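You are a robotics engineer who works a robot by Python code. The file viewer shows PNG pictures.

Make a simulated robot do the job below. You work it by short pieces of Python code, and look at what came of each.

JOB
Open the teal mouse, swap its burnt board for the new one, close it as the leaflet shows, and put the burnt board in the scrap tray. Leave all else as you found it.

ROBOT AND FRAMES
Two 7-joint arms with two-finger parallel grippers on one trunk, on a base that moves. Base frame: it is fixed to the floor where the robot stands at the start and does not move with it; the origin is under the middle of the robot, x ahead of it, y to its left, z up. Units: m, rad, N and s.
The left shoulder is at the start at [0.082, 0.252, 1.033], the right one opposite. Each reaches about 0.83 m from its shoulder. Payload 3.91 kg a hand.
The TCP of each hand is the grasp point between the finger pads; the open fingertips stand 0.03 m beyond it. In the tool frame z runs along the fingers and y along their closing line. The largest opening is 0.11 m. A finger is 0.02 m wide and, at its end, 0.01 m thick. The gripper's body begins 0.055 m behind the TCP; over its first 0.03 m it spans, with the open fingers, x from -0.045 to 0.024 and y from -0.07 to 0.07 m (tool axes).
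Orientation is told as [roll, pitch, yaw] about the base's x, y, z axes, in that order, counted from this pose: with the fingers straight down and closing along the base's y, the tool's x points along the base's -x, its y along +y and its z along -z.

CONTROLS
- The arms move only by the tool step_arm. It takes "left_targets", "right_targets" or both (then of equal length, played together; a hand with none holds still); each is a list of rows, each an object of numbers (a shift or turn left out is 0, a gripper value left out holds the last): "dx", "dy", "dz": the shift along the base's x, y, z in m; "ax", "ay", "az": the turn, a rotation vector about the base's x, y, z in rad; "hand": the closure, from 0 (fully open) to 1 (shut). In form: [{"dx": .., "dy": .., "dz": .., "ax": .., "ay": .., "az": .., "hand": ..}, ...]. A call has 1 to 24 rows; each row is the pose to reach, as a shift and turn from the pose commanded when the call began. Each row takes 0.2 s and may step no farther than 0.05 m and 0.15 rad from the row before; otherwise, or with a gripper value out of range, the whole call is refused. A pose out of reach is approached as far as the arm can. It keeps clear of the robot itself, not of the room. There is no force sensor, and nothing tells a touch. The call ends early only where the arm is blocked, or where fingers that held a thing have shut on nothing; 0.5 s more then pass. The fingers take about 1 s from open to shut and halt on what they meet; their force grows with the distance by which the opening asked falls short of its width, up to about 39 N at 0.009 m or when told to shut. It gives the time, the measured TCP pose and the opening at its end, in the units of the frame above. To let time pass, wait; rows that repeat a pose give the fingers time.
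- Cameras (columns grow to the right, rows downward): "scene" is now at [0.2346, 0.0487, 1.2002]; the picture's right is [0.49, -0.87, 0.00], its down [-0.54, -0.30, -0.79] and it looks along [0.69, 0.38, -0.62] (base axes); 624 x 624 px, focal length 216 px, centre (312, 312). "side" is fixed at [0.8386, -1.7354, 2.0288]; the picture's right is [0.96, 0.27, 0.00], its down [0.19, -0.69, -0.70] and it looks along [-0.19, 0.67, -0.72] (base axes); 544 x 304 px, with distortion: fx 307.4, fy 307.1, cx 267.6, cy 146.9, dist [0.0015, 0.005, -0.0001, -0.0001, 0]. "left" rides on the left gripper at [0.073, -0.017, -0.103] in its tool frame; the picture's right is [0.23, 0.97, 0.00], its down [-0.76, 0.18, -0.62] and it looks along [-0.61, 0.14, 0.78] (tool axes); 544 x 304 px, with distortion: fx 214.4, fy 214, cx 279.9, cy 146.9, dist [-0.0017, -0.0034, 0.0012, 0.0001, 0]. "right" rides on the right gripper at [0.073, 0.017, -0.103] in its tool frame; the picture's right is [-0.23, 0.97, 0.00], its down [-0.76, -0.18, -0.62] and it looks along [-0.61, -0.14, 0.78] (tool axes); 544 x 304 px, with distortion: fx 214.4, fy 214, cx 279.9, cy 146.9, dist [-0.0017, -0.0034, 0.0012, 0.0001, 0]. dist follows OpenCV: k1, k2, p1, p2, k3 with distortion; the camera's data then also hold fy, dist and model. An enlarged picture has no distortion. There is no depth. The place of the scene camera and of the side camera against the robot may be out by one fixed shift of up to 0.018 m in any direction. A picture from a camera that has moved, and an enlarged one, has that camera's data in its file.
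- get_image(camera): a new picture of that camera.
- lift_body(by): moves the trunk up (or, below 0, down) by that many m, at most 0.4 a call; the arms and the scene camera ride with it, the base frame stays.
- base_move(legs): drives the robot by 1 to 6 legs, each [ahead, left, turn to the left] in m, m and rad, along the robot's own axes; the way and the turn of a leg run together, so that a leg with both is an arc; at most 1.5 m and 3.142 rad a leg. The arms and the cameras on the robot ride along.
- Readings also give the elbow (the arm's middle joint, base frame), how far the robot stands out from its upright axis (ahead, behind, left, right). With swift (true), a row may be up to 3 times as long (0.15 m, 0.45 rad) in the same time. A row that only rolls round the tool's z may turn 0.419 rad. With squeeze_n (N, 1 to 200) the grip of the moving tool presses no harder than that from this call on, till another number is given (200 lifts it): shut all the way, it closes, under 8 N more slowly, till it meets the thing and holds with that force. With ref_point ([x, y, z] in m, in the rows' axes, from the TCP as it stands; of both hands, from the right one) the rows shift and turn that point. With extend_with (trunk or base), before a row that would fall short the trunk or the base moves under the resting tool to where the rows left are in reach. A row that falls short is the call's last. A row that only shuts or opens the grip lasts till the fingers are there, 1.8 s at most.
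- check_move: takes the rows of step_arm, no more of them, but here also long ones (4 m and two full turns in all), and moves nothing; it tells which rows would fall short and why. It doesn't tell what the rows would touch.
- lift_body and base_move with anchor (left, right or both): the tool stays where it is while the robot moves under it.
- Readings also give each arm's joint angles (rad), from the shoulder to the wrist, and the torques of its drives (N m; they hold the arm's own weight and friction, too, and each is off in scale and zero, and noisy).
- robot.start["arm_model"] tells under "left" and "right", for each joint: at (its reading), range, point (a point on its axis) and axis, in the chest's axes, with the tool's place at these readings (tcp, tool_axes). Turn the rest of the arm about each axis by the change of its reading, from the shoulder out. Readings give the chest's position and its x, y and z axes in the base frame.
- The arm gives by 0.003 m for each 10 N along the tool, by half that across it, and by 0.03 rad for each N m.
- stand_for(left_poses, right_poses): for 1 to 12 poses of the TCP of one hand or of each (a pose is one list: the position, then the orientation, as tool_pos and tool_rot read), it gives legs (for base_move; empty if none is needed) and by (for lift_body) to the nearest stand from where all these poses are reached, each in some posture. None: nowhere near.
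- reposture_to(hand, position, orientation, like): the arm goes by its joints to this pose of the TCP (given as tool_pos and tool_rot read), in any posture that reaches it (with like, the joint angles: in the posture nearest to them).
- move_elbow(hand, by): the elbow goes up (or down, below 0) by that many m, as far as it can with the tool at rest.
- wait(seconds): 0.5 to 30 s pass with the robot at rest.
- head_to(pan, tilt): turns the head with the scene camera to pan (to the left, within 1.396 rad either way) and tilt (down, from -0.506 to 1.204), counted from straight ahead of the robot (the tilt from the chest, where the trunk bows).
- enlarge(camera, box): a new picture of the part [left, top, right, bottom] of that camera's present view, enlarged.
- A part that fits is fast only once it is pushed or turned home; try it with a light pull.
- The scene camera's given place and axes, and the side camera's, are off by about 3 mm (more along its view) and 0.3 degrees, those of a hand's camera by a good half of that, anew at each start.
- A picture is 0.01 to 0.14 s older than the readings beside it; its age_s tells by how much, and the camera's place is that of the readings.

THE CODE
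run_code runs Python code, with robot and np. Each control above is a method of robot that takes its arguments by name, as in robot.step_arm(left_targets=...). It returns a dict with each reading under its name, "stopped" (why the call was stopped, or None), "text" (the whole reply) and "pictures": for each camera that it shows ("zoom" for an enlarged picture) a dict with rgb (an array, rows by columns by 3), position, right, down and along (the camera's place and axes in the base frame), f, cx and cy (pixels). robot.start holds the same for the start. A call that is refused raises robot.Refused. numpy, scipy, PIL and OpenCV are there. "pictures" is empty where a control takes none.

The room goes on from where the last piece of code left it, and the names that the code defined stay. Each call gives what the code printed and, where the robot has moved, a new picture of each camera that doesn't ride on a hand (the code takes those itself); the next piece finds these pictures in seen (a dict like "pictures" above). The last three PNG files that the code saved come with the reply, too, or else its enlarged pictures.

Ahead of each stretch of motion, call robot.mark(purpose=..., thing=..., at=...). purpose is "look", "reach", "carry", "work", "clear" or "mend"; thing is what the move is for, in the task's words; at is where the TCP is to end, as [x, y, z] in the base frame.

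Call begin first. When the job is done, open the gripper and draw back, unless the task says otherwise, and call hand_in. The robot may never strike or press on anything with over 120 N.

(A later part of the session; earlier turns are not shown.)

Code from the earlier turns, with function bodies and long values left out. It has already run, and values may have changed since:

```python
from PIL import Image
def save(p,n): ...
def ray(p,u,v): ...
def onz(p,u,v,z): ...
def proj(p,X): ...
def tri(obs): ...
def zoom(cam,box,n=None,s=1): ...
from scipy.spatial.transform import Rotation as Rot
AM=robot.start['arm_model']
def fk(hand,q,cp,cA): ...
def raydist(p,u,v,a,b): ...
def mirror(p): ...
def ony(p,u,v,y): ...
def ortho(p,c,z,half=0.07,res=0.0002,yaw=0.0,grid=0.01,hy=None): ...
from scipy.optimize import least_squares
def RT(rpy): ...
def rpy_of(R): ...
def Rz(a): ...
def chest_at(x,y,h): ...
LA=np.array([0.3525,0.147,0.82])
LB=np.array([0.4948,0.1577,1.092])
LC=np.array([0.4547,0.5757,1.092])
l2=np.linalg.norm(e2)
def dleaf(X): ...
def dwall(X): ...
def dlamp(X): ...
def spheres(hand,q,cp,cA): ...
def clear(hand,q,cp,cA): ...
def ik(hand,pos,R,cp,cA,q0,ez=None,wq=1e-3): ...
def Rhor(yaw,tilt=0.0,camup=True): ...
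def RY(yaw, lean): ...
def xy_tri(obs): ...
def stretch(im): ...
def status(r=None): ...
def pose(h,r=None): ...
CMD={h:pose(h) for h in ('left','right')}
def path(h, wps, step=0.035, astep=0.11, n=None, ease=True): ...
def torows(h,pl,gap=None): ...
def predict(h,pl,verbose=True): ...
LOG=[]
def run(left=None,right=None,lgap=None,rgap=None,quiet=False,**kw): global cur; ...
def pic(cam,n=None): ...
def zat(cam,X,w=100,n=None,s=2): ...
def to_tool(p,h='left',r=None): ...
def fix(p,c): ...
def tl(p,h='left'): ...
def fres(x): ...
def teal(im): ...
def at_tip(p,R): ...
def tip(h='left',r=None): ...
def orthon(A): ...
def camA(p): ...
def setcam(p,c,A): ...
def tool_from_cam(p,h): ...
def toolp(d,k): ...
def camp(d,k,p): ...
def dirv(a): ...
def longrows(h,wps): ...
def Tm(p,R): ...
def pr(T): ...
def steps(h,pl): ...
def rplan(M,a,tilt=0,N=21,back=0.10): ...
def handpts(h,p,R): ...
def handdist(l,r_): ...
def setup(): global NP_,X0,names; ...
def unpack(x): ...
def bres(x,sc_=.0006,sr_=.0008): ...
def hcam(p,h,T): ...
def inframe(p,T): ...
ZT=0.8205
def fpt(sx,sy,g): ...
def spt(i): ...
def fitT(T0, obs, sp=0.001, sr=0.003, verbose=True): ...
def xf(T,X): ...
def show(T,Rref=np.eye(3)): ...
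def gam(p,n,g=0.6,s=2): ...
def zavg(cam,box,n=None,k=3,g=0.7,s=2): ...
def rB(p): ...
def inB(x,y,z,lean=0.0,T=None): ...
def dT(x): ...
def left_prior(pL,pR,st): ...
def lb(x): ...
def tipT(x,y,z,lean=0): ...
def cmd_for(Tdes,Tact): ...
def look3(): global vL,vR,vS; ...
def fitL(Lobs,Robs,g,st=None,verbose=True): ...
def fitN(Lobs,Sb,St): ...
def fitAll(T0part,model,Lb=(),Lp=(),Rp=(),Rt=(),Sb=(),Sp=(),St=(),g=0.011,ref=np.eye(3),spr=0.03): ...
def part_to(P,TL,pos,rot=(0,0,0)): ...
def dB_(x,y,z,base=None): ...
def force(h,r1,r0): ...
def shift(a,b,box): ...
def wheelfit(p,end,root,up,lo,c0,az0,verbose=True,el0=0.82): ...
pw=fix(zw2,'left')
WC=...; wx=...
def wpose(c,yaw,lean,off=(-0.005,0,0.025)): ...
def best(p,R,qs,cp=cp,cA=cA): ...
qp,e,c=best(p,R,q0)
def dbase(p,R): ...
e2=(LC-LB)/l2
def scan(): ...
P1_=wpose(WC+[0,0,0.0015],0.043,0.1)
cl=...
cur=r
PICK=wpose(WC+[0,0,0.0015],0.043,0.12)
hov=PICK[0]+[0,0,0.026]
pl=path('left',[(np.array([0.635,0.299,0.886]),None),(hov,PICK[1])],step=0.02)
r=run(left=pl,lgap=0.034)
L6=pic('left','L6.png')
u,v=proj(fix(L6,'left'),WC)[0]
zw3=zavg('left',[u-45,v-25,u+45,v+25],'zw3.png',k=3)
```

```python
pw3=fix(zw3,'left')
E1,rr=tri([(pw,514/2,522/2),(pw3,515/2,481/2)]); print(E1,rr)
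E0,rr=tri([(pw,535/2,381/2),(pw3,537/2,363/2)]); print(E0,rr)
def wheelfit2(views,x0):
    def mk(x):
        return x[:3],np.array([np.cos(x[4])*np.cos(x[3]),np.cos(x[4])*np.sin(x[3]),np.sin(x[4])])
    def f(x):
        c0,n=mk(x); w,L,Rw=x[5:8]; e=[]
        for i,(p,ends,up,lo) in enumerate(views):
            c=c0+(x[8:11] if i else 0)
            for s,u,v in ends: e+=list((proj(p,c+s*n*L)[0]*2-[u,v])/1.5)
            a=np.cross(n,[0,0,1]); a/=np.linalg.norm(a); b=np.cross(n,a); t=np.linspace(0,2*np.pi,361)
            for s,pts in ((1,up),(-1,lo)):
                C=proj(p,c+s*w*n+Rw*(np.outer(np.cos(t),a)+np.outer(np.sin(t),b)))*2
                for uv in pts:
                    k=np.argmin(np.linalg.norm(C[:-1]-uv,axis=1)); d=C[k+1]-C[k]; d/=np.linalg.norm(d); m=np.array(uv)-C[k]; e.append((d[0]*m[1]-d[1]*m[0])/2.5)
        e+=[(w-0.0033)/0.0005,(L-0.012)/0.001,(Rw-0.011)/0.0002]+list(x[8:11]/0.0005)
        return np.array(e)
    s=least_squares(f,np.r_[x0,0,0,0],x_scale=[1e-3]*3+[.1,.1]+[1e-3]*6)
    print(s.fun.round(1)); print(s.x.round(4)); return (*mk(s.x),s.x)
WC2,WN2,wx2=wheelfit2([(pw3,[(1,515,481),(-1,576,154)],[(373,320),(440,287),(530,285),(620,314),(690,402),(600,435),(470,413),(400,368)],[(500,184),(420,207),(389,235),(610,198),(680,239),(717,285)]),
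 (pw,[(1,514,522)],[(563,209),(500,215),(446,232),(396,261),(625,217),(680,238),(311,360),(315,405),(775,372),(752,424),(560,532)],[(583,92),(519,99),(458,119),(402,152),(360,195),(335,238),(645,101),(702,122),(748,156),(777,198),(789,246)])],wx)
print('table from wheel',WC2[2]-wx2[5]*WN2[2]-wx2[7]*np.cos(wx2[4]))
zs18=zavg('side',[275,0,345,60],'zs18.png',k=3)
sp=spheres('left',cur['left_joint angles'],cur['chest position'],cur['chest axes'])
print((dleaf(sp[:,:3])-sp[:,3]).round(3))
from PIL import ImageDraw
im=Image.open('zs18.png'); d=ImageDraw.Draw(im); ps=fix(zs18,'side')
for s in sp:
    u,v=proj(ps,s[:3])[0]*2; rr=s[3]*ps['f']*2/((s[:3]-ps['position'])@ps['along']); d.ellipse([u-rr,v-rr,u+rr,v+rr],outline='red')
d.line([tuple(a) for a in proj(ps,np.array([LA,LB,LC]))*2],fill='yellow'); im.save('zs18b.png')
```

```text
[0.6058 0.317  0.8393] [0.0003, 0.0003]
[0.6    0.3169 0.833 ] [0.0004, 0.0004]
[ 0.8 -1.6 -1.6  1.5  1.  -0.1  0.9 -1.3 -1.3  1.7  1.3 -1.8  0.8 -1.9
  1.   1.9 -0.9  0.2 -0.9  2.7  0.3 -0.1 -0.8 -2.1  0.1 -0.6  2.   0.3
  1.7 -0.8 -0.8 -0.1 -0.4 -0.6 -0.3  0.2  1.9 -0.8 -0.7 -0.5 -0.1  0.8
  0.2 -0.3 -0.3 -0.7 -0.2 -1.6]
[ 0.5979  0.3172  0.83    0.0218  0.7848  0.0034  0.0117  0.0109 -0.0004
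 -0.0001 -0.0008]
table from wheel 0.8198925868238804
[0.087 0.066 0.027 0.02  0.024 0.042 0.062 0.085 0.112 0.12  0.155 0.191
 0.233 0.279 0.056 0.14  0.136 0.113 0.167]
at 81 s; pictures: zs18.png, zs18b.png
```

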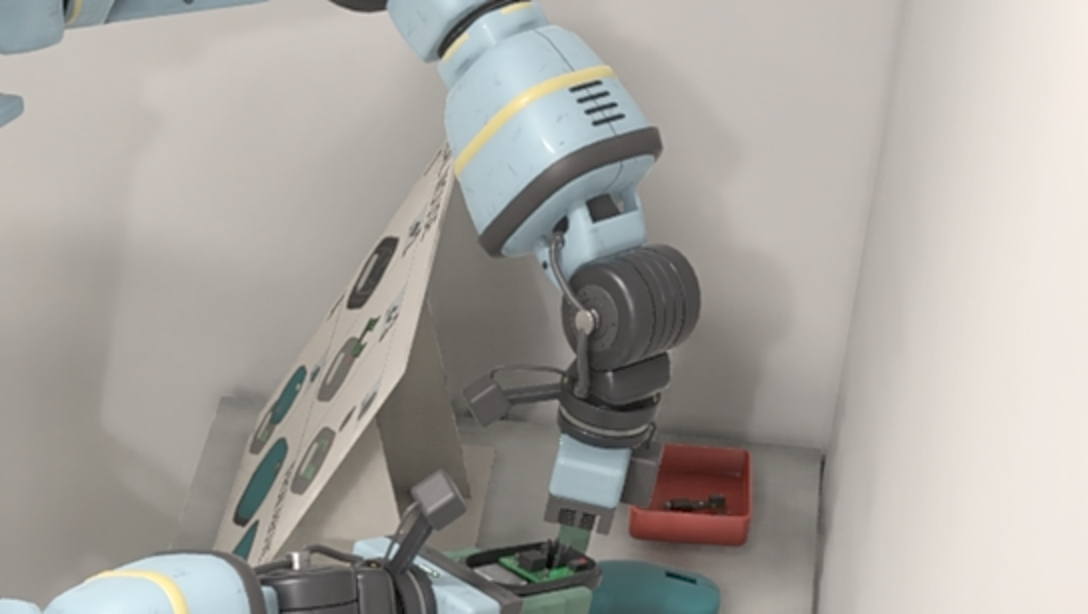

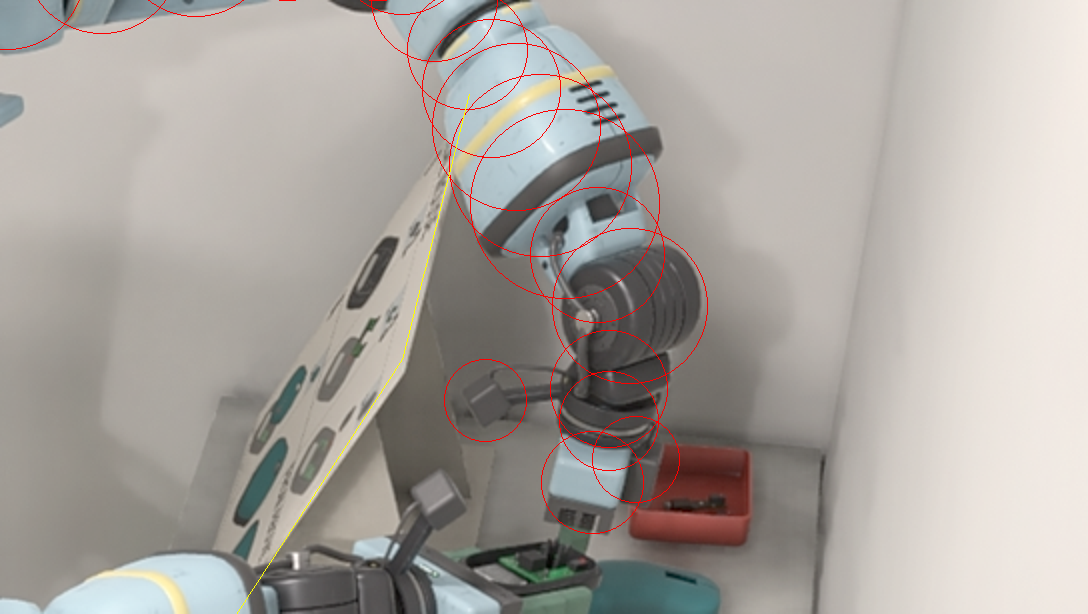

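```python
def ikj3(pos,R,j3,qs):
    rg=np.array(AM['left']['range']); qs=np.clip(qs,rg[:,0]+1e-3,rg[:,1]-1e-3)
    def f(q):
        t,Rt,P,_=fk('left',q,cur['chest position'],cur['chest axes'])
        return [*(t-pos),*(0.2*Rot.from_matrix(Rt@R.T).as_rotvec()),0.05*(q[2]-j3)]
    s=least_squares(f,qs,bounds=(rg[:,0],rg[:,1]),max_nfev=60)
    return s.x,np.linalg.norm(s.fun[:6]),np.round(clear('left',s.x,cur['chest position'],cur['chest axes'])[:2],3)
def scan():
  for x,y in ((0.60,0.22),(0.62,0.22),(0.64,0.23),(0.60,0.275),(0.615,0.275),(0.63,0.275),(0.645,0.275)):
    for yaw in (0.9,1.1,1.25,1.4):
        P1=wpose([x,y,ZT+0.012],yaw,0.75); out=[ikj3(*P1,j,qp) for j in (-2.5,-2.3,-1.9)]
        P2=at_tip([x,y,ZT+0.016],RY(yaw-np.pi/2,0.08)); q2,er,c2=ikj3(*P2,-2.15,qp)
        print(x,y,yaw,[float(o[2][0]) for o in out],out[0][2][1],round(out[0][1],4),out[0][0][3].round(2),'| face',c2,round(er,4),q2[6].round(2),dbase(*P2))
scan()
for ln in (0.1,0.12,0.15):
    print(ln,[ikj3(*wpose(WC2+[0,0,0.001],0.03,ln),j,qp)[2][0] for j in (-2.5,-2.4,-2.3)])
```

```text
0.6 0.22 0.9 [0.023, 0.014, -0.006] 0.036 0.0 0.82 | face [0.012 0.11 ] 0.0 -2.9 0.0
0.6 0.22 1.1 [0.023, 0.014, -0.004] 0.058 0.0 0.98 | face [0.013 0.116] 0.0 -2.73 0.0
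0.6 0.22 1.25 [0.015, 0.008, -0.012] 0.077 0.0 1.09 | face [0.013 0.119] 0.0 -2.59 0.0
0.6 0.22 1.4 [0.005, -0.004, -0.019] 0.089 0.0 1.2 | face [0.014 0.118] 0.0 -2.45 0.0
0.62 0.22 0.9 [0.011, 0.005, -0.008] 0.016 0.0 0.6 | face [0.023 0.091] 0.0 -2.97 0.0
0.62 0.22 1.1 [0.023, 0.014, -0.006] 0.039 0.0 0.82 | face [0.023 0.096] 0.0 -2.8 0.0
0.62 0.22 1.25 [0.022, 0.013, -0.004] 0.057 0.0 0.96 | face [0.024 0.099] 0.0 -2.66 0.0
0.62 0.22 1.4 [0.015, 0.007, -0.012] 0.069 0.0 1.09 | face [0.024 0.098] 0.0 -2.52 0.0
0.64 0.23 0.9 [-0.024, -0.024, -0.024] 0.0 0.0043 0.19 | face [0.029 0.075] 0.0065 -3.0 0.0
0.64 0.23 1.1 [0.008, 0.003, -0.011] 0.018 0.0 0.58 | face [0.034 0.075] 0.0 -2.89 0.0
0.64 0.23 1.25 [0.019, 0.011, -0.008] 0.037 0.0 0.78 | face [0.034 0.078] 0.0 -2.75 0.0
0.64 0.23 1.4 [0.02, 0.012, -0.005] 0.048 0.0 0.94 | face [0.034 0.077] 0.0 -2.62 0.0
0.6 0.275 0.9 [0.012, 0.005, -0.011] 0.031 0.0 0.68 | face [0.008 0.107] 0.0021 -3.0 0.003
0.6 0.275 1.1 [0.016, 0.009, -0.007] 0.053 0.0 0.86 | face [0.01  0.111] 0.0 -2.84 0.01
0.6 0.275 1.25 [0.012, 0.004, -0.014] 0.072 0.0 0.98 | face [0.01  0.114] 0.0 -2.71 0.016
0.6 0.275 1.4 [0.001, -0.007, -0.021] 0.084 0.0 1.1 | face [0.01  0.113] 0.0 -2.58 0.019
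0.615 0.275 0.9 [-0.002, -0.005, -0.015] 0.016 0.0 0.47 | face [0.014 0.095] 0.0072 -3.0 0.01
0.615 0.275 1.1 [0.014, 0.006, -0.01] 0.038 0.0 0.72 | face [0.018 0.096] 0.0 -2.89 0.015
0.615 0.275 1.25 [0.015, 0.007, -0.009] 0.057 0.0 0.87 | face [0.018 0.099] 0.0 -2.76 0.021
0.615 0.275 1.4 [0.008, 0.001, -0.016] 0.069 0.0 1.01 | face [0.018 0.098] 0.0 -2.62 0.022
0.63 0.275 0.9 [-0.022, -0.022, -0.022] 0.007 0.0049 0.19 | face [0.019 0.084] 0.0126 -3.0 0.013
0.63 0.275 1.1 [0.002, -0.003, -0.015] 0.023 0.0 0.54 | face [0.026 0.081] 0.0 -2.94 0.022
0.63 0.275 1.25 [0.014, 0.007, -0.009] 0.042 0.0 0.74 | face [0.026 0.084] 0.0 -2.81 0.025
0.63 0.275 1.4 [0.013, 0.005, -0.012] 0.054 0.0 0.9 | face [0.027 0.083] 0.0 -2.67 0.024
0.645 0.275 0.9 [-0.02, -0.02, -0.02] 0.004 0.0145 0.19 | face [0.025 0.074] 0.018 -3.0 0.022
0.645 0.275 1.1 [-0.021, -0.021, -0.021] 0.011 0.0021 0.19 | face [0.035 0.066] 0.0 -3.0 0.029
0.645 0.275 1.25 [0.003, -0.002, -0.015] 0.027 0.0 0.57 | face [0.035 0.069] 0.0 -2.86 0.03
0.645 0.275 1.4 [0.015, 0.008, -0.007] 0.039 0.0 0.78 | face [0.035 0.068] 0.0 -2.73 0.028
0.1 [np.float64(0.014), np.float64(0.011), np.float64(0.007)]
0.12 [np.float64(0.017), np.float64(0.014), np.float64(0.009)]
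0.15 [np.float64(0.021), np.float64(0.017), np.float64(0.013)]
at 81 s; pictures: none, as the robot has not moved
```

```python
def turned(d):
    o=np.array([*cur['robot x, y, heading'][:2],0]); Rr=Rot.from_rotvec([0,0,d]).as_matrix()
    return o+Rr@(np.array(cur['chest position'])-o),(Rr@np.array(cur['chest axes']).T).T
def ikj3(pos,R,j3,qs,ch=None):
    ch=ch or (cur['chest position'],cur['chest axes'])
    rg=np.array(AM['left']['range']); qs=np.clip(qs,rg[:,0]+1e-3,rg[:,1]-1e-3)
    def f(q):
        t,Rt,P,_=fk('left',q,*ch)
        return [*(t-pos),*(0.2*Rot.from_matrix(Rt@R.T).as_rotvec()),0.05*(q[2]-j3)]
    s=least_squares(f,qs,bounds=(rg[:,0],rg[:,1]),max_nfev=60)
    return s.x,np.linalg.norm(s.fun[:6]),np.round(clear('left',s.x,*ch)[:2],3)
def scan():
  for d in (-0.2,-0.35):
    ch=turned(d); print('turn',d,'right clear',np.round(clear('right',cur['right_joint angles'],*ch),3))
    for ln in (0,0.06,0.12): print(' pick',ln,[float(ikj3(*wpose(WC2+[0,0,0.001],0.03,ln),j,qp,ch)[2][0]) for j in (-2.5,-2.3,-2.1)])
    for x,y in ((0.62,0.25),(0.645,0.25),(0.66,0.26)):
      for yaw in (1.15,1.3,1.45):
        P1=wpose([x,y,ZT+0.012],yaw,0.73); out=[ikj3(*P1,j,qp,ch) for j in (-2.5,-2.3,-2.0)]
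        P2=at_tip([x,y,ZT+0.016],RY(yaw-np.pi/2,0.08)); q2,er,c2=ikj3(*P2,-2.15,qp,ch)
        print(x,y,yaw,[float(o[2][0]) for o in out],out[0][2][1],round(out[0][1],4),out[0][0][3].round(2),'| face',c2,round(er,4),q2[6].round(2))
scan()
```

```text
turn -0.2 right clear [0.137 0.206 0.155]
 pick 0 [-0.001, -0.004, -0.006]
 pick 0.06 [0.009, 0.006, 0.003]
 pick 0.12 [0.019, 0.014, 0.01]
0.62 0.25 1.15 [0.046, 0.038, 0.026] 0.043 0.0 1.11 | face [0.031 0.095] 0.0 -2.71
0.62 0.25 1.3 [0.035, 0.029, 0.019] 0.061 0.0 1.2 | face [0.032 0.096] 0.0 -2.58
0.62 0.25 1.45 [0.022, 0.016, 0.008] 0.07 0.0 1.3 | face [0.032 0.095] 0.0 -2.44
0.645 0.25 1.15 [0.048, 0.04, 0.026] 0.019 0.0 0.94 | face [0.047 0.07 ] 0.0 -2.79
0.645 0.25 1.3 [0.047, 0.039, 0.025] 0.036 0.0 1.06 | face [0.047 0.071] 0.0 -2.65
0.645 0.25 1.45 [0.038, 0.031, 0.02] 0.045 0.0 1.17 | face [0.047 0.07 ] 0.0 -2.52
0.66 0.26 1.15 [0.045, 0.038, 0.026] 0.003 0.0 0.8 | face [0.056 0.054] 0.0 -2.86
0.66 0.26 1.3 [0.046, 0.037, 0.024] 0.02 0.0 0.93 | face [0.056 0.055] 0.0 -2.73
0.66 0.26 1.45 [0.044, 0.036, 0.024] 0.029 0.0 1.06 | face [0.056 0.054] 0.0 -2.59
turn -0.35 right clear [0.198 0.227 0.129]
 pick 0 [-0.011, -0.005, -0.002]
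 pick 0.06 [-0.001, 0.005, 0.008]
 pick 0.12 [0.01, 0.014, 0.016]
0.62 0.25 1.15 [0.055, 0.05, 0.044] 0.043 0.0 1.23 | face [0.036 0.095] 0.0 -2.67
0.62 0.25 1.3 [0.041, 0.038, 0.035] 0.061 0.0 1.31 | face [0.036 0.096] 0.0 -2.54
0.62 0.25 1.45 [0.025, 0.024, 0.024] 0.07 0.0 1.39 | face [0.036 0.095] 0.0 -2.41
0.645 0.25 1.15 [0.064, 0.057, 0.048] 0.019 0.0 1.09 | face [0.052 0.07 ] 0.0 -2.74
0.645 0.25 1.3 [0.057, 0.052, 0.046] 0.036 0.0 1.19 | face [0.052 0.071] 0.0 -2.61
0.645 0.25 1.45 [0.044, 0.041, 0.038] 0.045 0.0 1.28 | face [0.052 0.07 ] 0.0 -2.48
0.66 0.26 1.15 [0.065, 0.058, 0.049] 0.003 0.0 0.97 | face [0.061 0.054] 0.0 -2.81
0.66 0.26 1.3 [0.061, 0.055, 0.046] 0.02 0.0 1.08 | face [0.061 0.055] 0.0 -2.68
0.66 0.26 1.45 [0.053, 0.049, 0.044] 0.029 0.0 1.18 | face [0.061 0.054] 0.0 -2.55
at 81 s; pictures: none, as the robot has not moved
```

```python
ch=turned(-0.3)
for xy,yaw in (((0.635,0.25),1.3),((0.645,0.25),1.35),((0.65,0.25),1.45)):
    o=[ikj3(*wpose([*xy,ZT+0.012],yaw,0.9),j,qp,ch) for j in (-2.3,-2.0,-1.8)]; print(xy,yaw,[a[2] for a in o],o[1][0].round(2),o[1][1])
PICK=wpose(WC2+[0,0,0.0012],0.03,0.19)
pl=path('left',[PICK],n=3); predict('left',pl)
robot.mark(purpose='mend',thing='mouse wheel',at=[float(a) for a in PICK[0]])
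r=run(left=pl)
L7=pic('left'); u,v=proj(fix(L7,'left'),WC2)[0]; BOXW=[u-45,v-25,u+45,v+25]
zw4=zavg('left',BOXW,'zw4.png',k=3)
p_,R_=pose('left'); print('wheel in tool',R_.T@(WC2-p_)*1000, proj(fix(zw4,'left'),[WC2+WN2*0.0117,WC2-WN2*0.0117])*2)
```

```text
(0.635, 0.25) 1.3 [array([0.034, 0.038]), array([0.024, 0.038]), array([0.018, 0.038])] [ 1.16  1.31 -2.    1.02 -0.08  1.18 -2.37] 3.2160026881003534e-13
(0.645, 0.25) 1.35 [array([0.034, 0.035]), array([0.024, 0.035]), array([0.018, 0.035])] [ 1.16  1.31 -2.    1.   -0.05  1.17 -2.36] 5.146845792634183e-13
(0.65, 0.25) 1.45 [array([0.033, 0.037]), array([0.024, 0.037]), array([0.018, 0.037])] [ 1.15  1.34 -2.    1.06  0.01  1.08 -2.33] 1.8250522216754655e-13
left rows 3 min clear [0.018 0.092 0.615] err 0.0 q end [ 1.71  0.98 -2.33  1.34 -1.23  1.01 -2.62] elbow [0.42  0.42  1.242]
left pos [0.5976 0.3162 0.8559] err mm [-0.1 -1.  -0.8] rot [0.002, 0.185, 0.028] rerr [ 0.002 -0.005 -0.002] gap 0.0335 
   q [1.646, 1.009, -2.222, 1.346, -1.299, 1.049, -2.597] elbow [0.4146, 0.4244, 1.2324] clear [0.013 0.094 0.617] 
   tau [20.36, 0.0, 6.14, -2.22, 0.03, 0.0, -0.15] chest [0.0559, -0.0091, 1.2622]
["left joints allow a turn about the tool's z of: [0.349, -5.585]"]
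wheel in tool [-5.1158  0.9481 25.3774] [[511.3724 495.2262]
 [568.381  125.6792]]
at 82 s; pictures: scene, side, zw4.png
```

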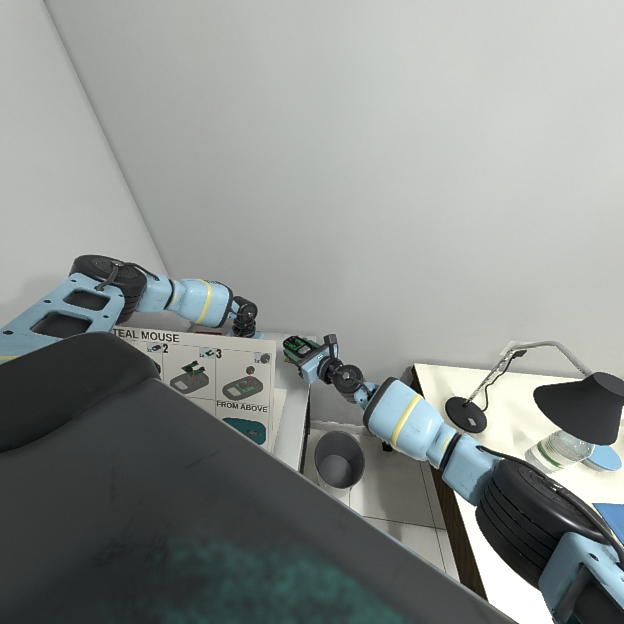

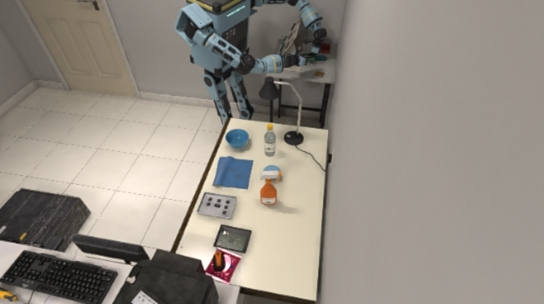

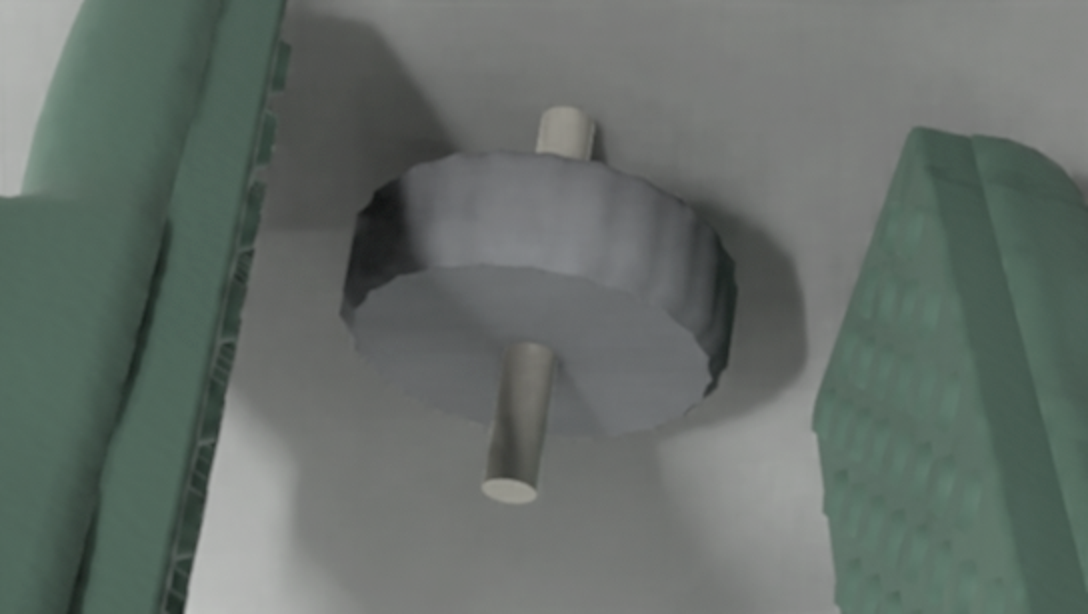

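```python
robot.mark(purpose='mend',thing='mouse wheel',at=[float(a) for a in PICK[0]])
r=run(left=[CMD['left']],lgap=0.0,squeeze_n=7)
zw5=zavg('left',BOXW,'zw5.png',k=3)
```

```text
left pos [0.5981 0.3149 0.8566] err mm [ 0.4 -2.3 -0.1] rot [0.001, 0.193, 0.028] rerr [ 0.001  0.003 -0.002] gap 0.0207 
   q [1.642, 1.005, -2.22, 1.337, -1.29, 1.056, -2.604] elbow [0.414, 0.4251, 1.2319] clear [0.013 0.093 0.617] 
   tau [20.19, -0.07, 6.54, -2.5, 0.11, 0.09, -0.19] chest [0.0559, -0.0091, 1.2622]
["left joints allow a turn about the tool's z of: [0.349, -5.585]"]
at 83 s; pictures: scene, side, zw5.png
```

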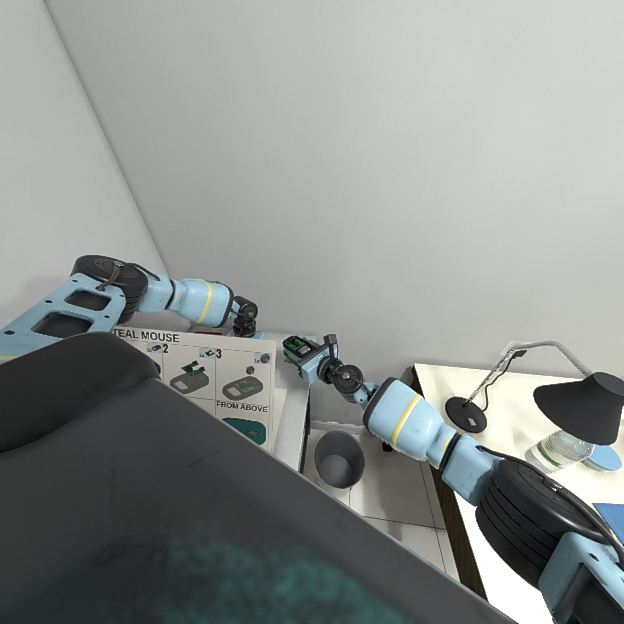

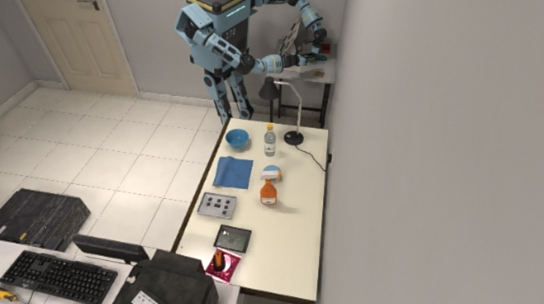

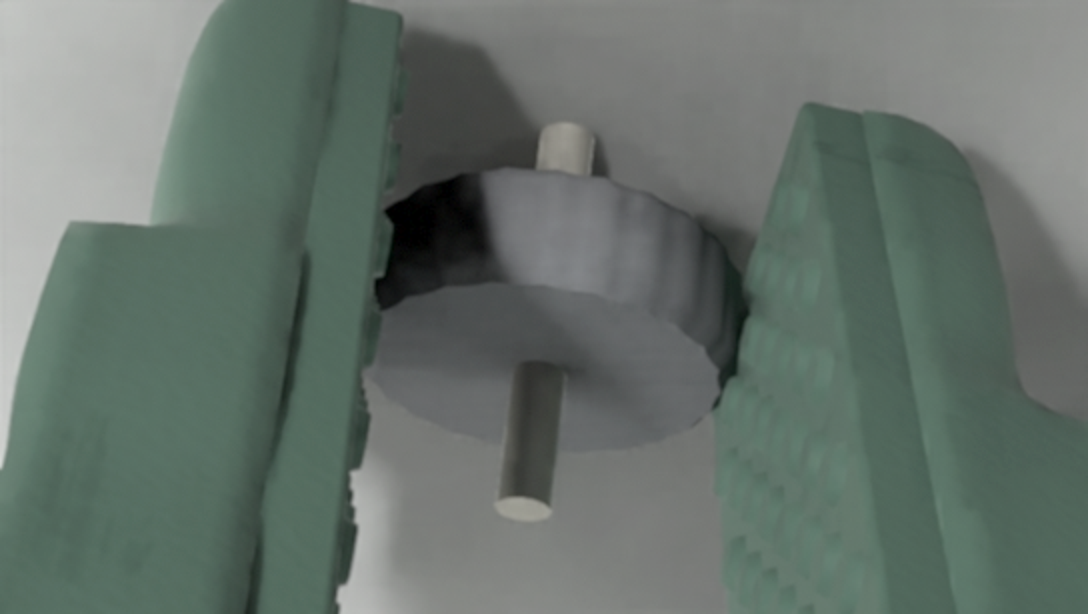

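```python
SET=wpose([0.645,0.255,ZT+0.0112],1.38,0.92)
pl=path('left',[(CMD['left'][0]+[0.002,-0.002,0.022],None),wpose([0.615,0.295,ZT+0.052],0.5,0.3),wpose([0.638,0.275,ZT+0.06],1.38,0.55)],astep=0.13)
o=predict('left',pl); print(o[:,0].round(3),[dbase(*a) for a in pl]); print(ikj3(*pl[-1],-1.85,qp)[2])
assert o[:,0].min()>0.012 and len(pl)<=24
robot.mark(purpose='mend',thing='mouse wheel',at=[float(a) for a in SET[0]])
r=run(left=pl)
zw6=zavg('left',BOXW,'zw6.png',k=3)
```

```text
left rows 13 min clear [0.022 0.05  0.601] err 0.0 q end [ 1.59  1.07 -2.09  1.17 -0.7   1.02 -1.78] elbow [0.402 0.441 1.227]
[0.022 0.03  0.036 0.041 0.044 0.045 0.045 0.044 0.043 0.04  0.036 0.032
 0.029] [np.float64(0.061), np.float64(0.056), np.float64(0.052), np.float64(0.053), np.float64(0.056), np.float64(0.064), np.float64(0.073), np.float64(0.077), np.float64(0.081), np.float64(0.086), np.float64(0.092), np.float64(0.098), np.float64(0.101)]
[0.022 0.05 ]
left pos [0.6402 0.2832 0.9029] err mm [ 0.5 -0.4 -1.5] rot [-0.003, 0.55, 1.376] rerr [-0.    -0.003 -0.002] gap 0.0207 
   q [1.541, 1.08, -2.0, 1.166, -0.757, 1.033, -1.759] elbow [0.3999, 0.4445, 1.2209] clear [0.026 0.05  0.615] 
   tau [19.85, 2.14, 7.03, -2.34, 0.38, -0.02, -0.13] chest [0.0558, -0.0091, 1.2622]
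["left joints allow a turn about the tool's z of: [1.222, -4.887]"]
at 86 s; pictures: scene, side, zw6.png
```

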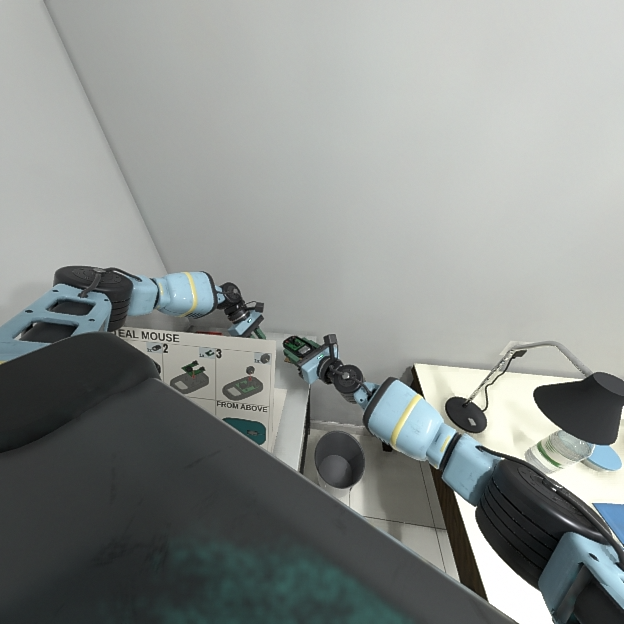

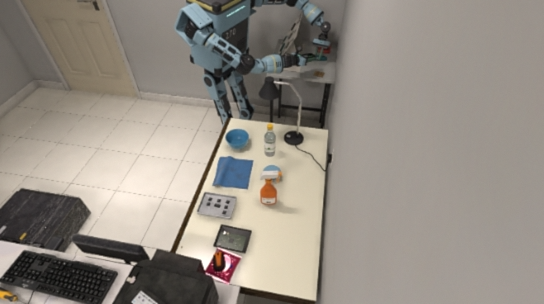

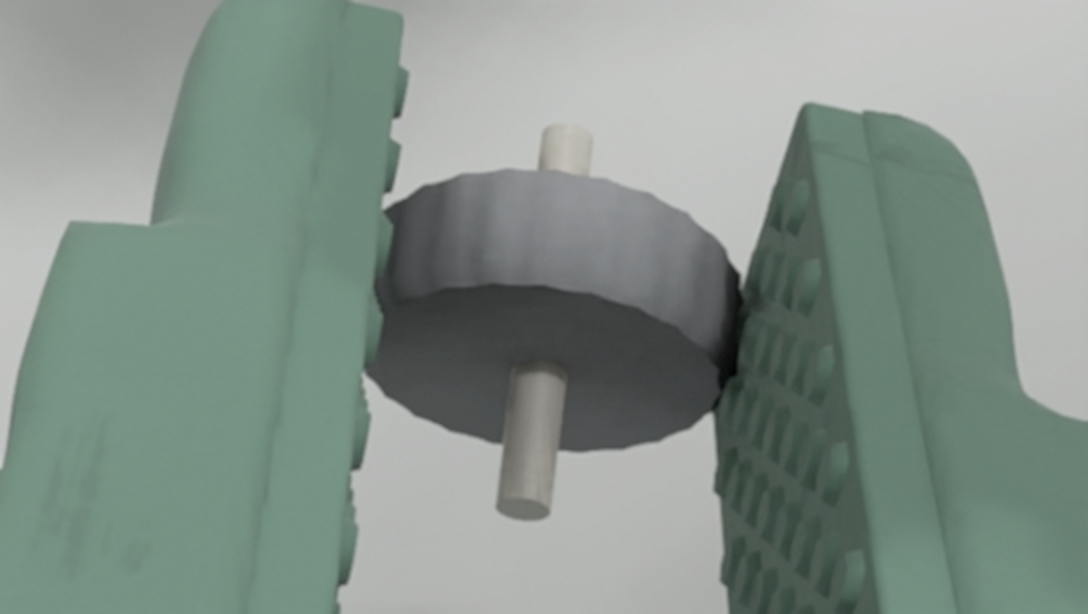

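```python
ST_BEFORE=dict(cur); CMD_R0=CMD['right']; POSE_R0=pose('right')
robot.mark(purpose='mend',thing='mouse wheel',at=[float(a) for a in SET[0]])
r=robot.base_move(legs=[[0,0,-0.3]],anchor='left'); cur=r; LOG.append({k:v for k,v in r.items() if k!='pictures'})
print(r['text'],r['stopped']); CMD['left']=pose('left'); CMD['right']=pose('right')
print(clear('left',r['left_joint angles'],r['chest position'],r['chest axes']))
L8=pic('left','L8.png')
# wheel in the tool frame
pt=hcam(zw6,'left',np.eye(4))
def wfit_tool(p,ends,up,lo,c0,n0,y0=True):
    a0=np.cross(n0,[0.3,0.5,0.8]); a0/=np.linalg.norm(a0); b0=np.cross(n0,a0)
    def mk(x): n=n0+x[3]*a0+x[4]*b0; return x[:3],n/np.linalg.norm(n)
    def f(x):
        c,n=mk(x); w,L,Rw=0.0034,0.0117,0.0109; e=[]
        for s,u,v in ends: e+=list((proj(p,c+s*n*L)[0]*2-[u,v])/1.5)
        a=np.cross(n,b0); a/=np.linalg.norm(a); b=np.cross(n,a); t=np.linspace(0,2*np.pi,361)
        for s,pts in ((1,up),(-1,lo)):
            C=proj(p,c+s*w*n+Rw*(np.outer(np.cos(t),a)+np.outer(np.sin(t),b)))*2
            for uv in pts:
                k=np.argmin(np.linalg.norm(C[:-1]-uv,axis=1)); d=C[k+1]-C[k]; d/=np.linalg.norm(d); m=np.array(uv)-C[k]; e.append((d[0]*m[1]-d[1]*m[0])/2.5)
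        return np.r_[e,(c-c0)/0.001]
    s=least_squares(f,np.r_[c0,0,0],x_scale=[1e-3]*3+[.1,.1]); print(s.fun.round(1)); return mk(s.x)
cT,nT=wfit_tool(pt,[(1,523,508),(-1,567,137)],[(440,288),(530,284),(620,304),(719,380),(600,450),(470,435),(400,404)],[(520,168),(420,185),(610,179),(690,215)],R_.T@(WC2-p_),R_.T@WN2)
print(cT*1000,nT,'lean for upright',np.arctan2(-nT[2],-nT[0]))
```

```text
time: 88.8
left_tool_pos: [0.6394, 0.2845, 0.903]
left_tool_rot: [-0.004, 0.551, 1.378]
left_finger_gap: 0.0207
left_joint angles: [1.478, 1.585, -1.988, 1.452, -0.792, 0.927, -1.754]
left_joint torques: [7.89, 3.67, 7.35, -2.06, 0.41, 0.02, -0.23]
left_elbow: [0.4152, 0.4583, 1.2454]
right_tool_pos: [0.6054, -0.0291, 0.9622]
right_tool_rot: [0.025, 1.369, -2.463]
right_finger_gap: 0.0592
right_joint angles: [1.084, -0.173, -1.541, 1.009, -0.986, 0.01, -1.178]
right_joint torques: [14.44, -8.65, 5.68, 9.08, -0.08, -0.48, 0.14]
right_elbow: [0.2037, -0.3006, 1.0782]
trunk travel left (down, up): [-0.514, 0.0]
robot x, y, heading: [0.0724, -0.013, -0.589]
stands out: [0.498, 0.28, 0.722, 0.316]
chest position: [0.0593, -0.0053, 1.2625]
chest axes: [[0.8246, -0.5525, -0.1214], [0.5566, 0.8308, 0.0], [0.1009, -0.0676, 0.9926]]
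head pan, tilt: [0.508, 0.668] None
(np.float64(0.03972107356876136), np.float64(0.0496512469981297), np.float64(0.616268103323406))
[-1.4 -0.7 -0.1  0.6 -0.3  0.6 -0.5 -3.6  0.6  0.4 -1.1  0.9 -0.6  1.4
 -0.2  0.3 -1.   0.7]
[-4.7731 -0.0347 26.044 ] [-0.5574  0.0203 -0.83  ] lean for upright 0.9793703361288654
at 89 s; pictures: scene, side, L8.png
```

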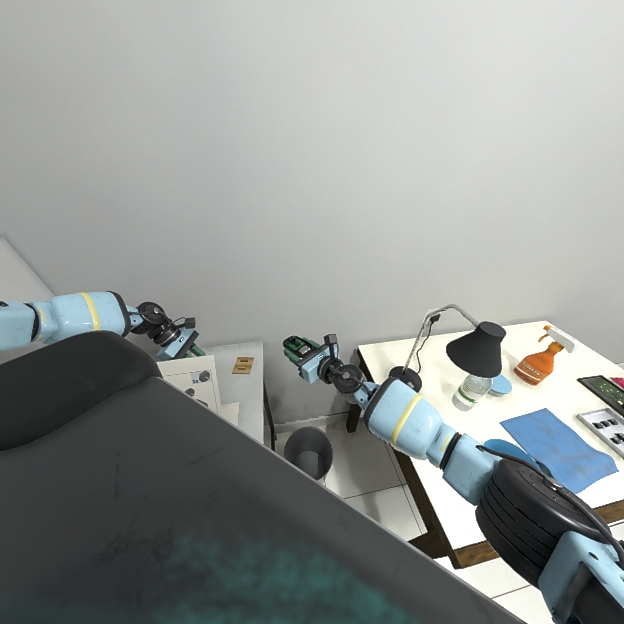

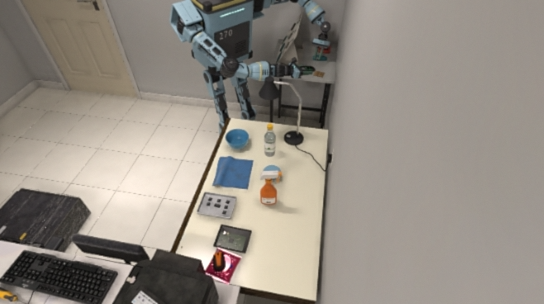

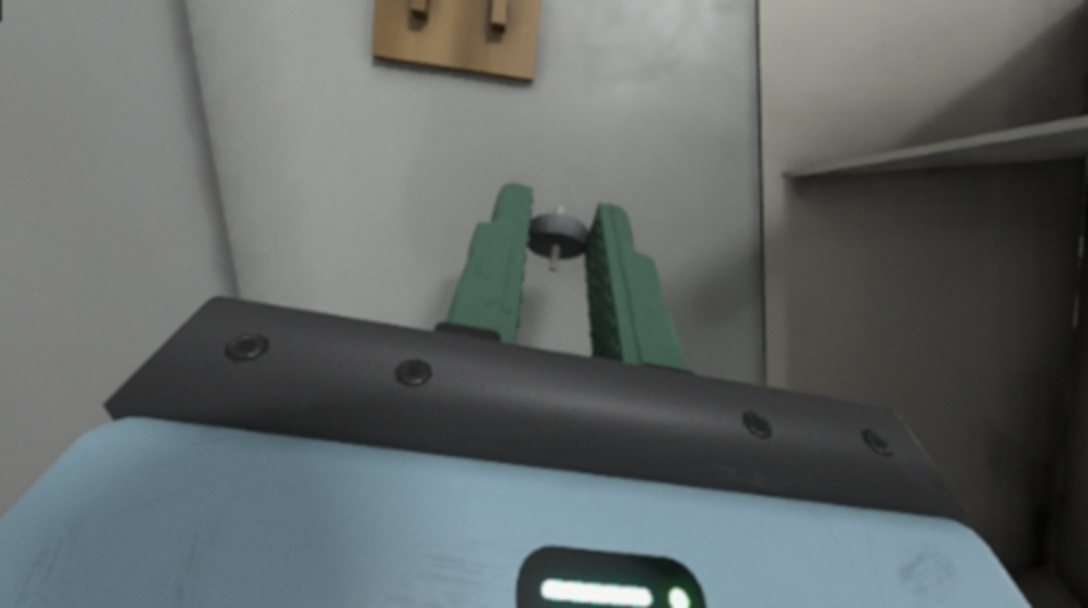

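```python
SET=wpose([0.637,0.245,0.8202+0.0111],1.35,0.93,off=cT)
pl=path('left',[wpose([0.637,0.25,ZT+0.035],1.36,0.85,off=cT),(SET[0]+[0,0,0.005],SET[1])],step=0.02,astep=0.11)
o=predict('left',pl); print(o[:,0].round(3),ikj3(*SET,-1.8,np.array(cur['left_joint angles']))[2])
assert o[:,0].min()>0.015
robot.mark(purpose='mend',thing='mouse wheel',at=[float(a) for a in SET[0]])
r=run(left=pl)
p_,R_=pose('left'); print('wheel centre',p_+R_@cT,'axis',R_@nT)
zw7=zavg('left',BOXW,'zw7.png',k=3)
sd=pic('side'); u,v=proj(fix(sd,'side'),p_+R_@cT)[0]; BOXSW=[u-22,v-18,u+22,v+7]; zs19=zavg('side',BOXSW,'zs19.png',k=3)
R7=pic('right','R7.png'); print(proj(fix(R7,'right'),p_+R_@cT)*2)
```

```text
left rows 5 min clear [0.024 0.042 0.605] err 0.0 q end [ 1.16  1.33 -2.    1.04 -0.03  1.16 -2.36] elbow [0.463 0.408 1.195]
[0.039 0.04  0.038 0.033 0.024] [0.015 0.042]
left pos [0.6423 0.2632 0.8565] err mm [1.4 0.6 0.8] rot [0.005, 0.929, 1.356] rerr [0.002 0.003 0.002] gap 0.0207 
   q [1.182, 1.326, -2.032, 1.044, -0.028, 1.162, -2.361] elbow [0.4628, 0.4081, 1.1956] clear [0.025 0.041 0.605] 
   tau [10.34, 8.81, 4.95, -3.48, 0.47, 0.43, -0.21] chest [0.0593, -0.0054, 1.2625]
["left joints allow a turn about the tool's z of: [0.698, -5.411]"]
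wheel centre [0.6384 0.2456 0.8371] axis [0.1971 0.9791 0.0504]
[[358.7449 245.4306]]
at 90 s; pictures: scene, side, zw7.png, zs19.png, R7.png
```

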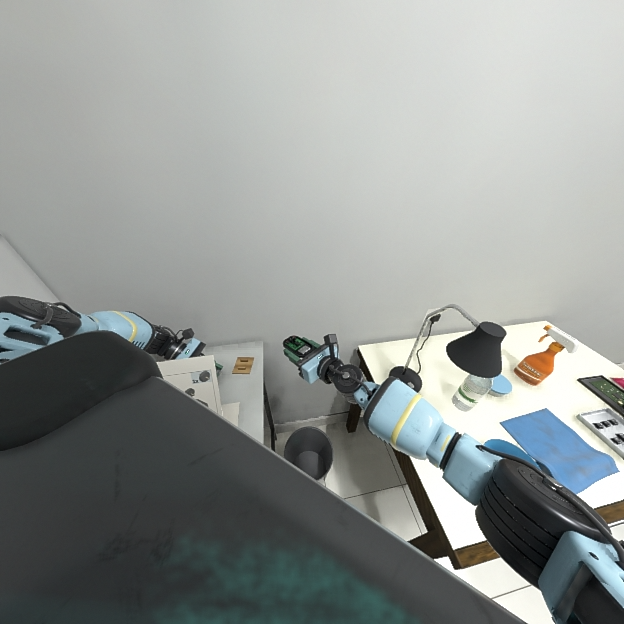

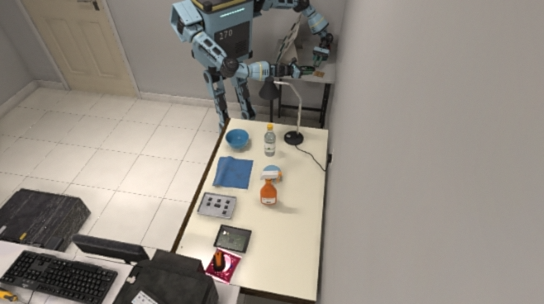

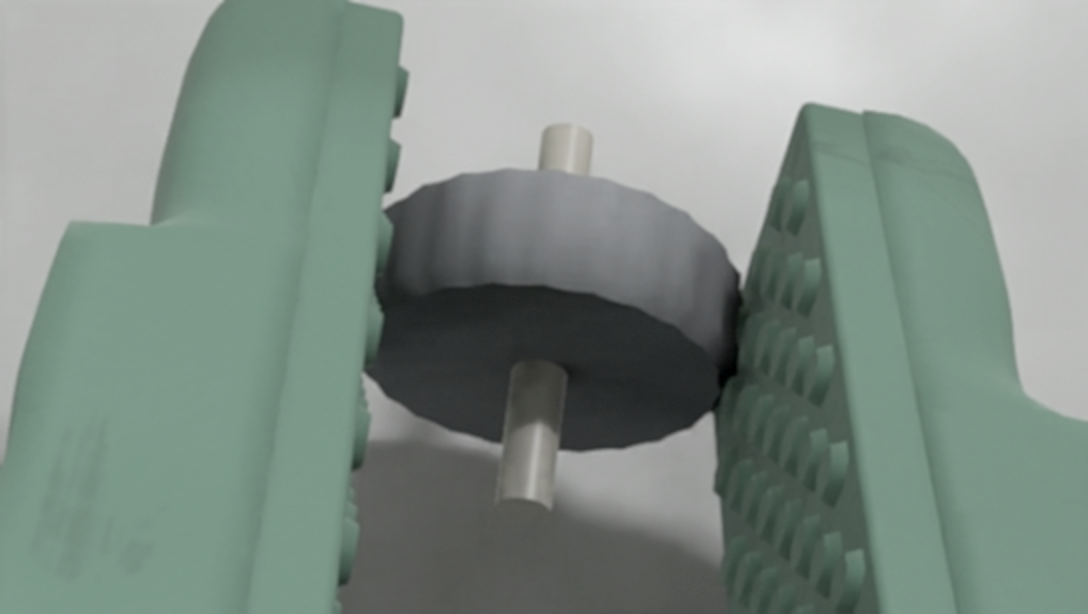

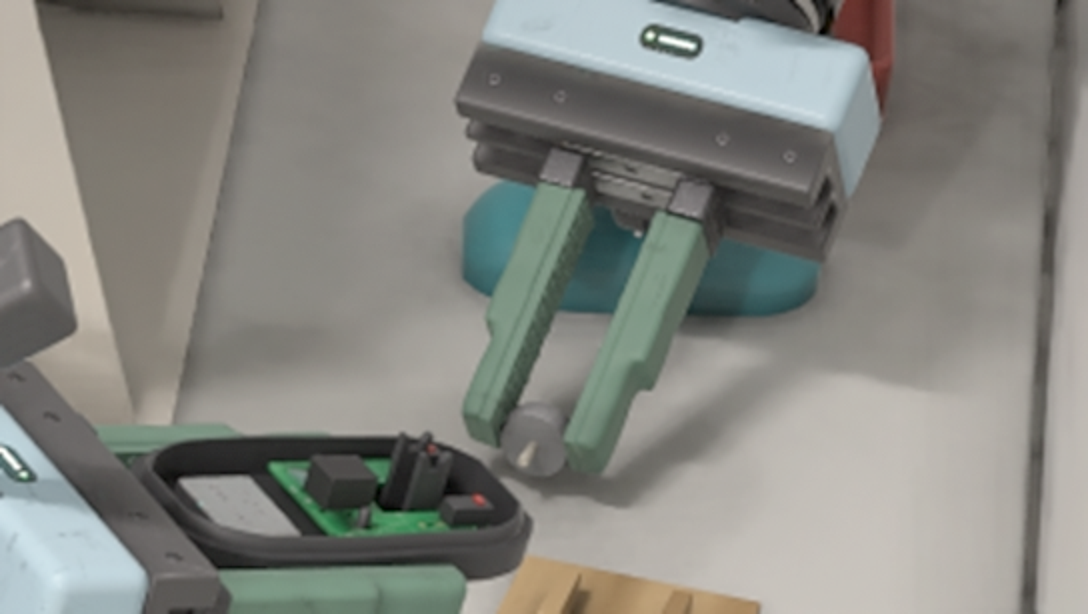

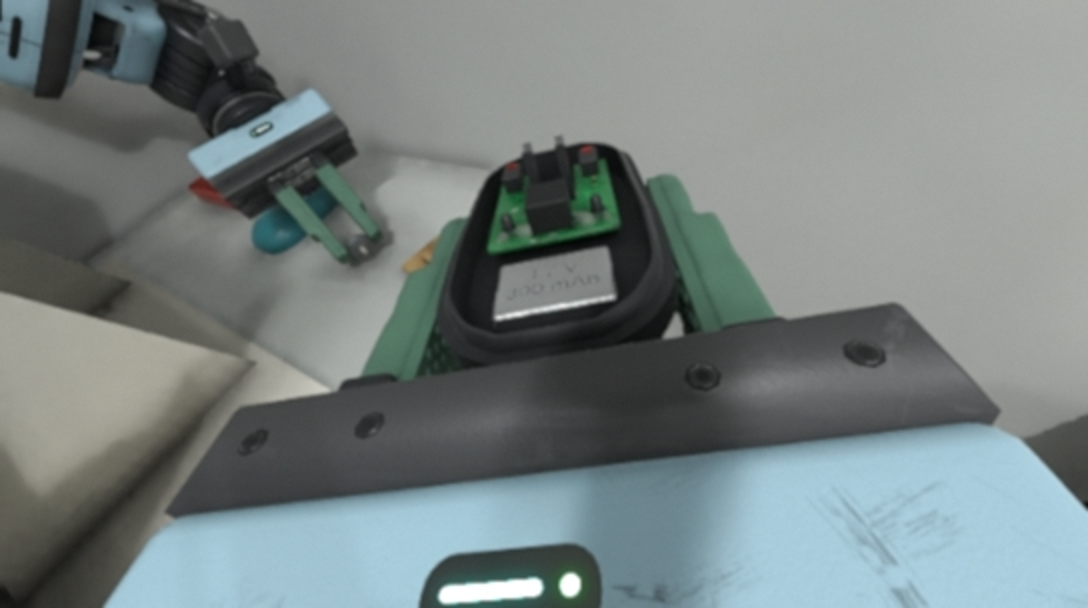

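```python
BOXRW=[150,105,212,140]
rw0=zavg('right',BOXRW,'rw0.png',k=3)
pl=path('left',[(SET[0]+[0,0,-0.0003],SET[1])],n=2)
robot.mark(purpose='mend',thing='mouse wheel',at=[float(a) for a in SET[0]])
r=run(left=pl)
p_,R_=pose('left'); print('wheel centre',p_+R_@cT,'axis',R_@nT)
zw8=zavg('left',BOXW,'zw8.png',k=3); rw1=zavg('right',BOXRW,'rw1.png',k=3)
```

```text
left pos [0.6408 0.2627 0.8519] err mm [-0.1  0.1  1.5] rot [0.008, 0.928, 1.359] rerr [0.003 0.004 0.003] gap 0.0207 
   q [1.161, 1.309, -2.028, 1.019, -0.012, 1.168, -2.374] elbow [0.4649, 0.4017, 1.1894] clear [0.023 0.041 0.604] 
   tau [11.19, 9.49, 4.82, -3.24, 0.47, 0.41, -0.25] chest [0.0594, -0.0054, 1.2625]
["left joints allow a turn about the tool's z of: [0.698, -5.411]"]
wheel centre [0.6368 0.2452 0.8325] axis [0.1966 0.9791 0.0514]
at 91 s; pictures: scene, side, rw0.png, zw8.png, rw1.png
```

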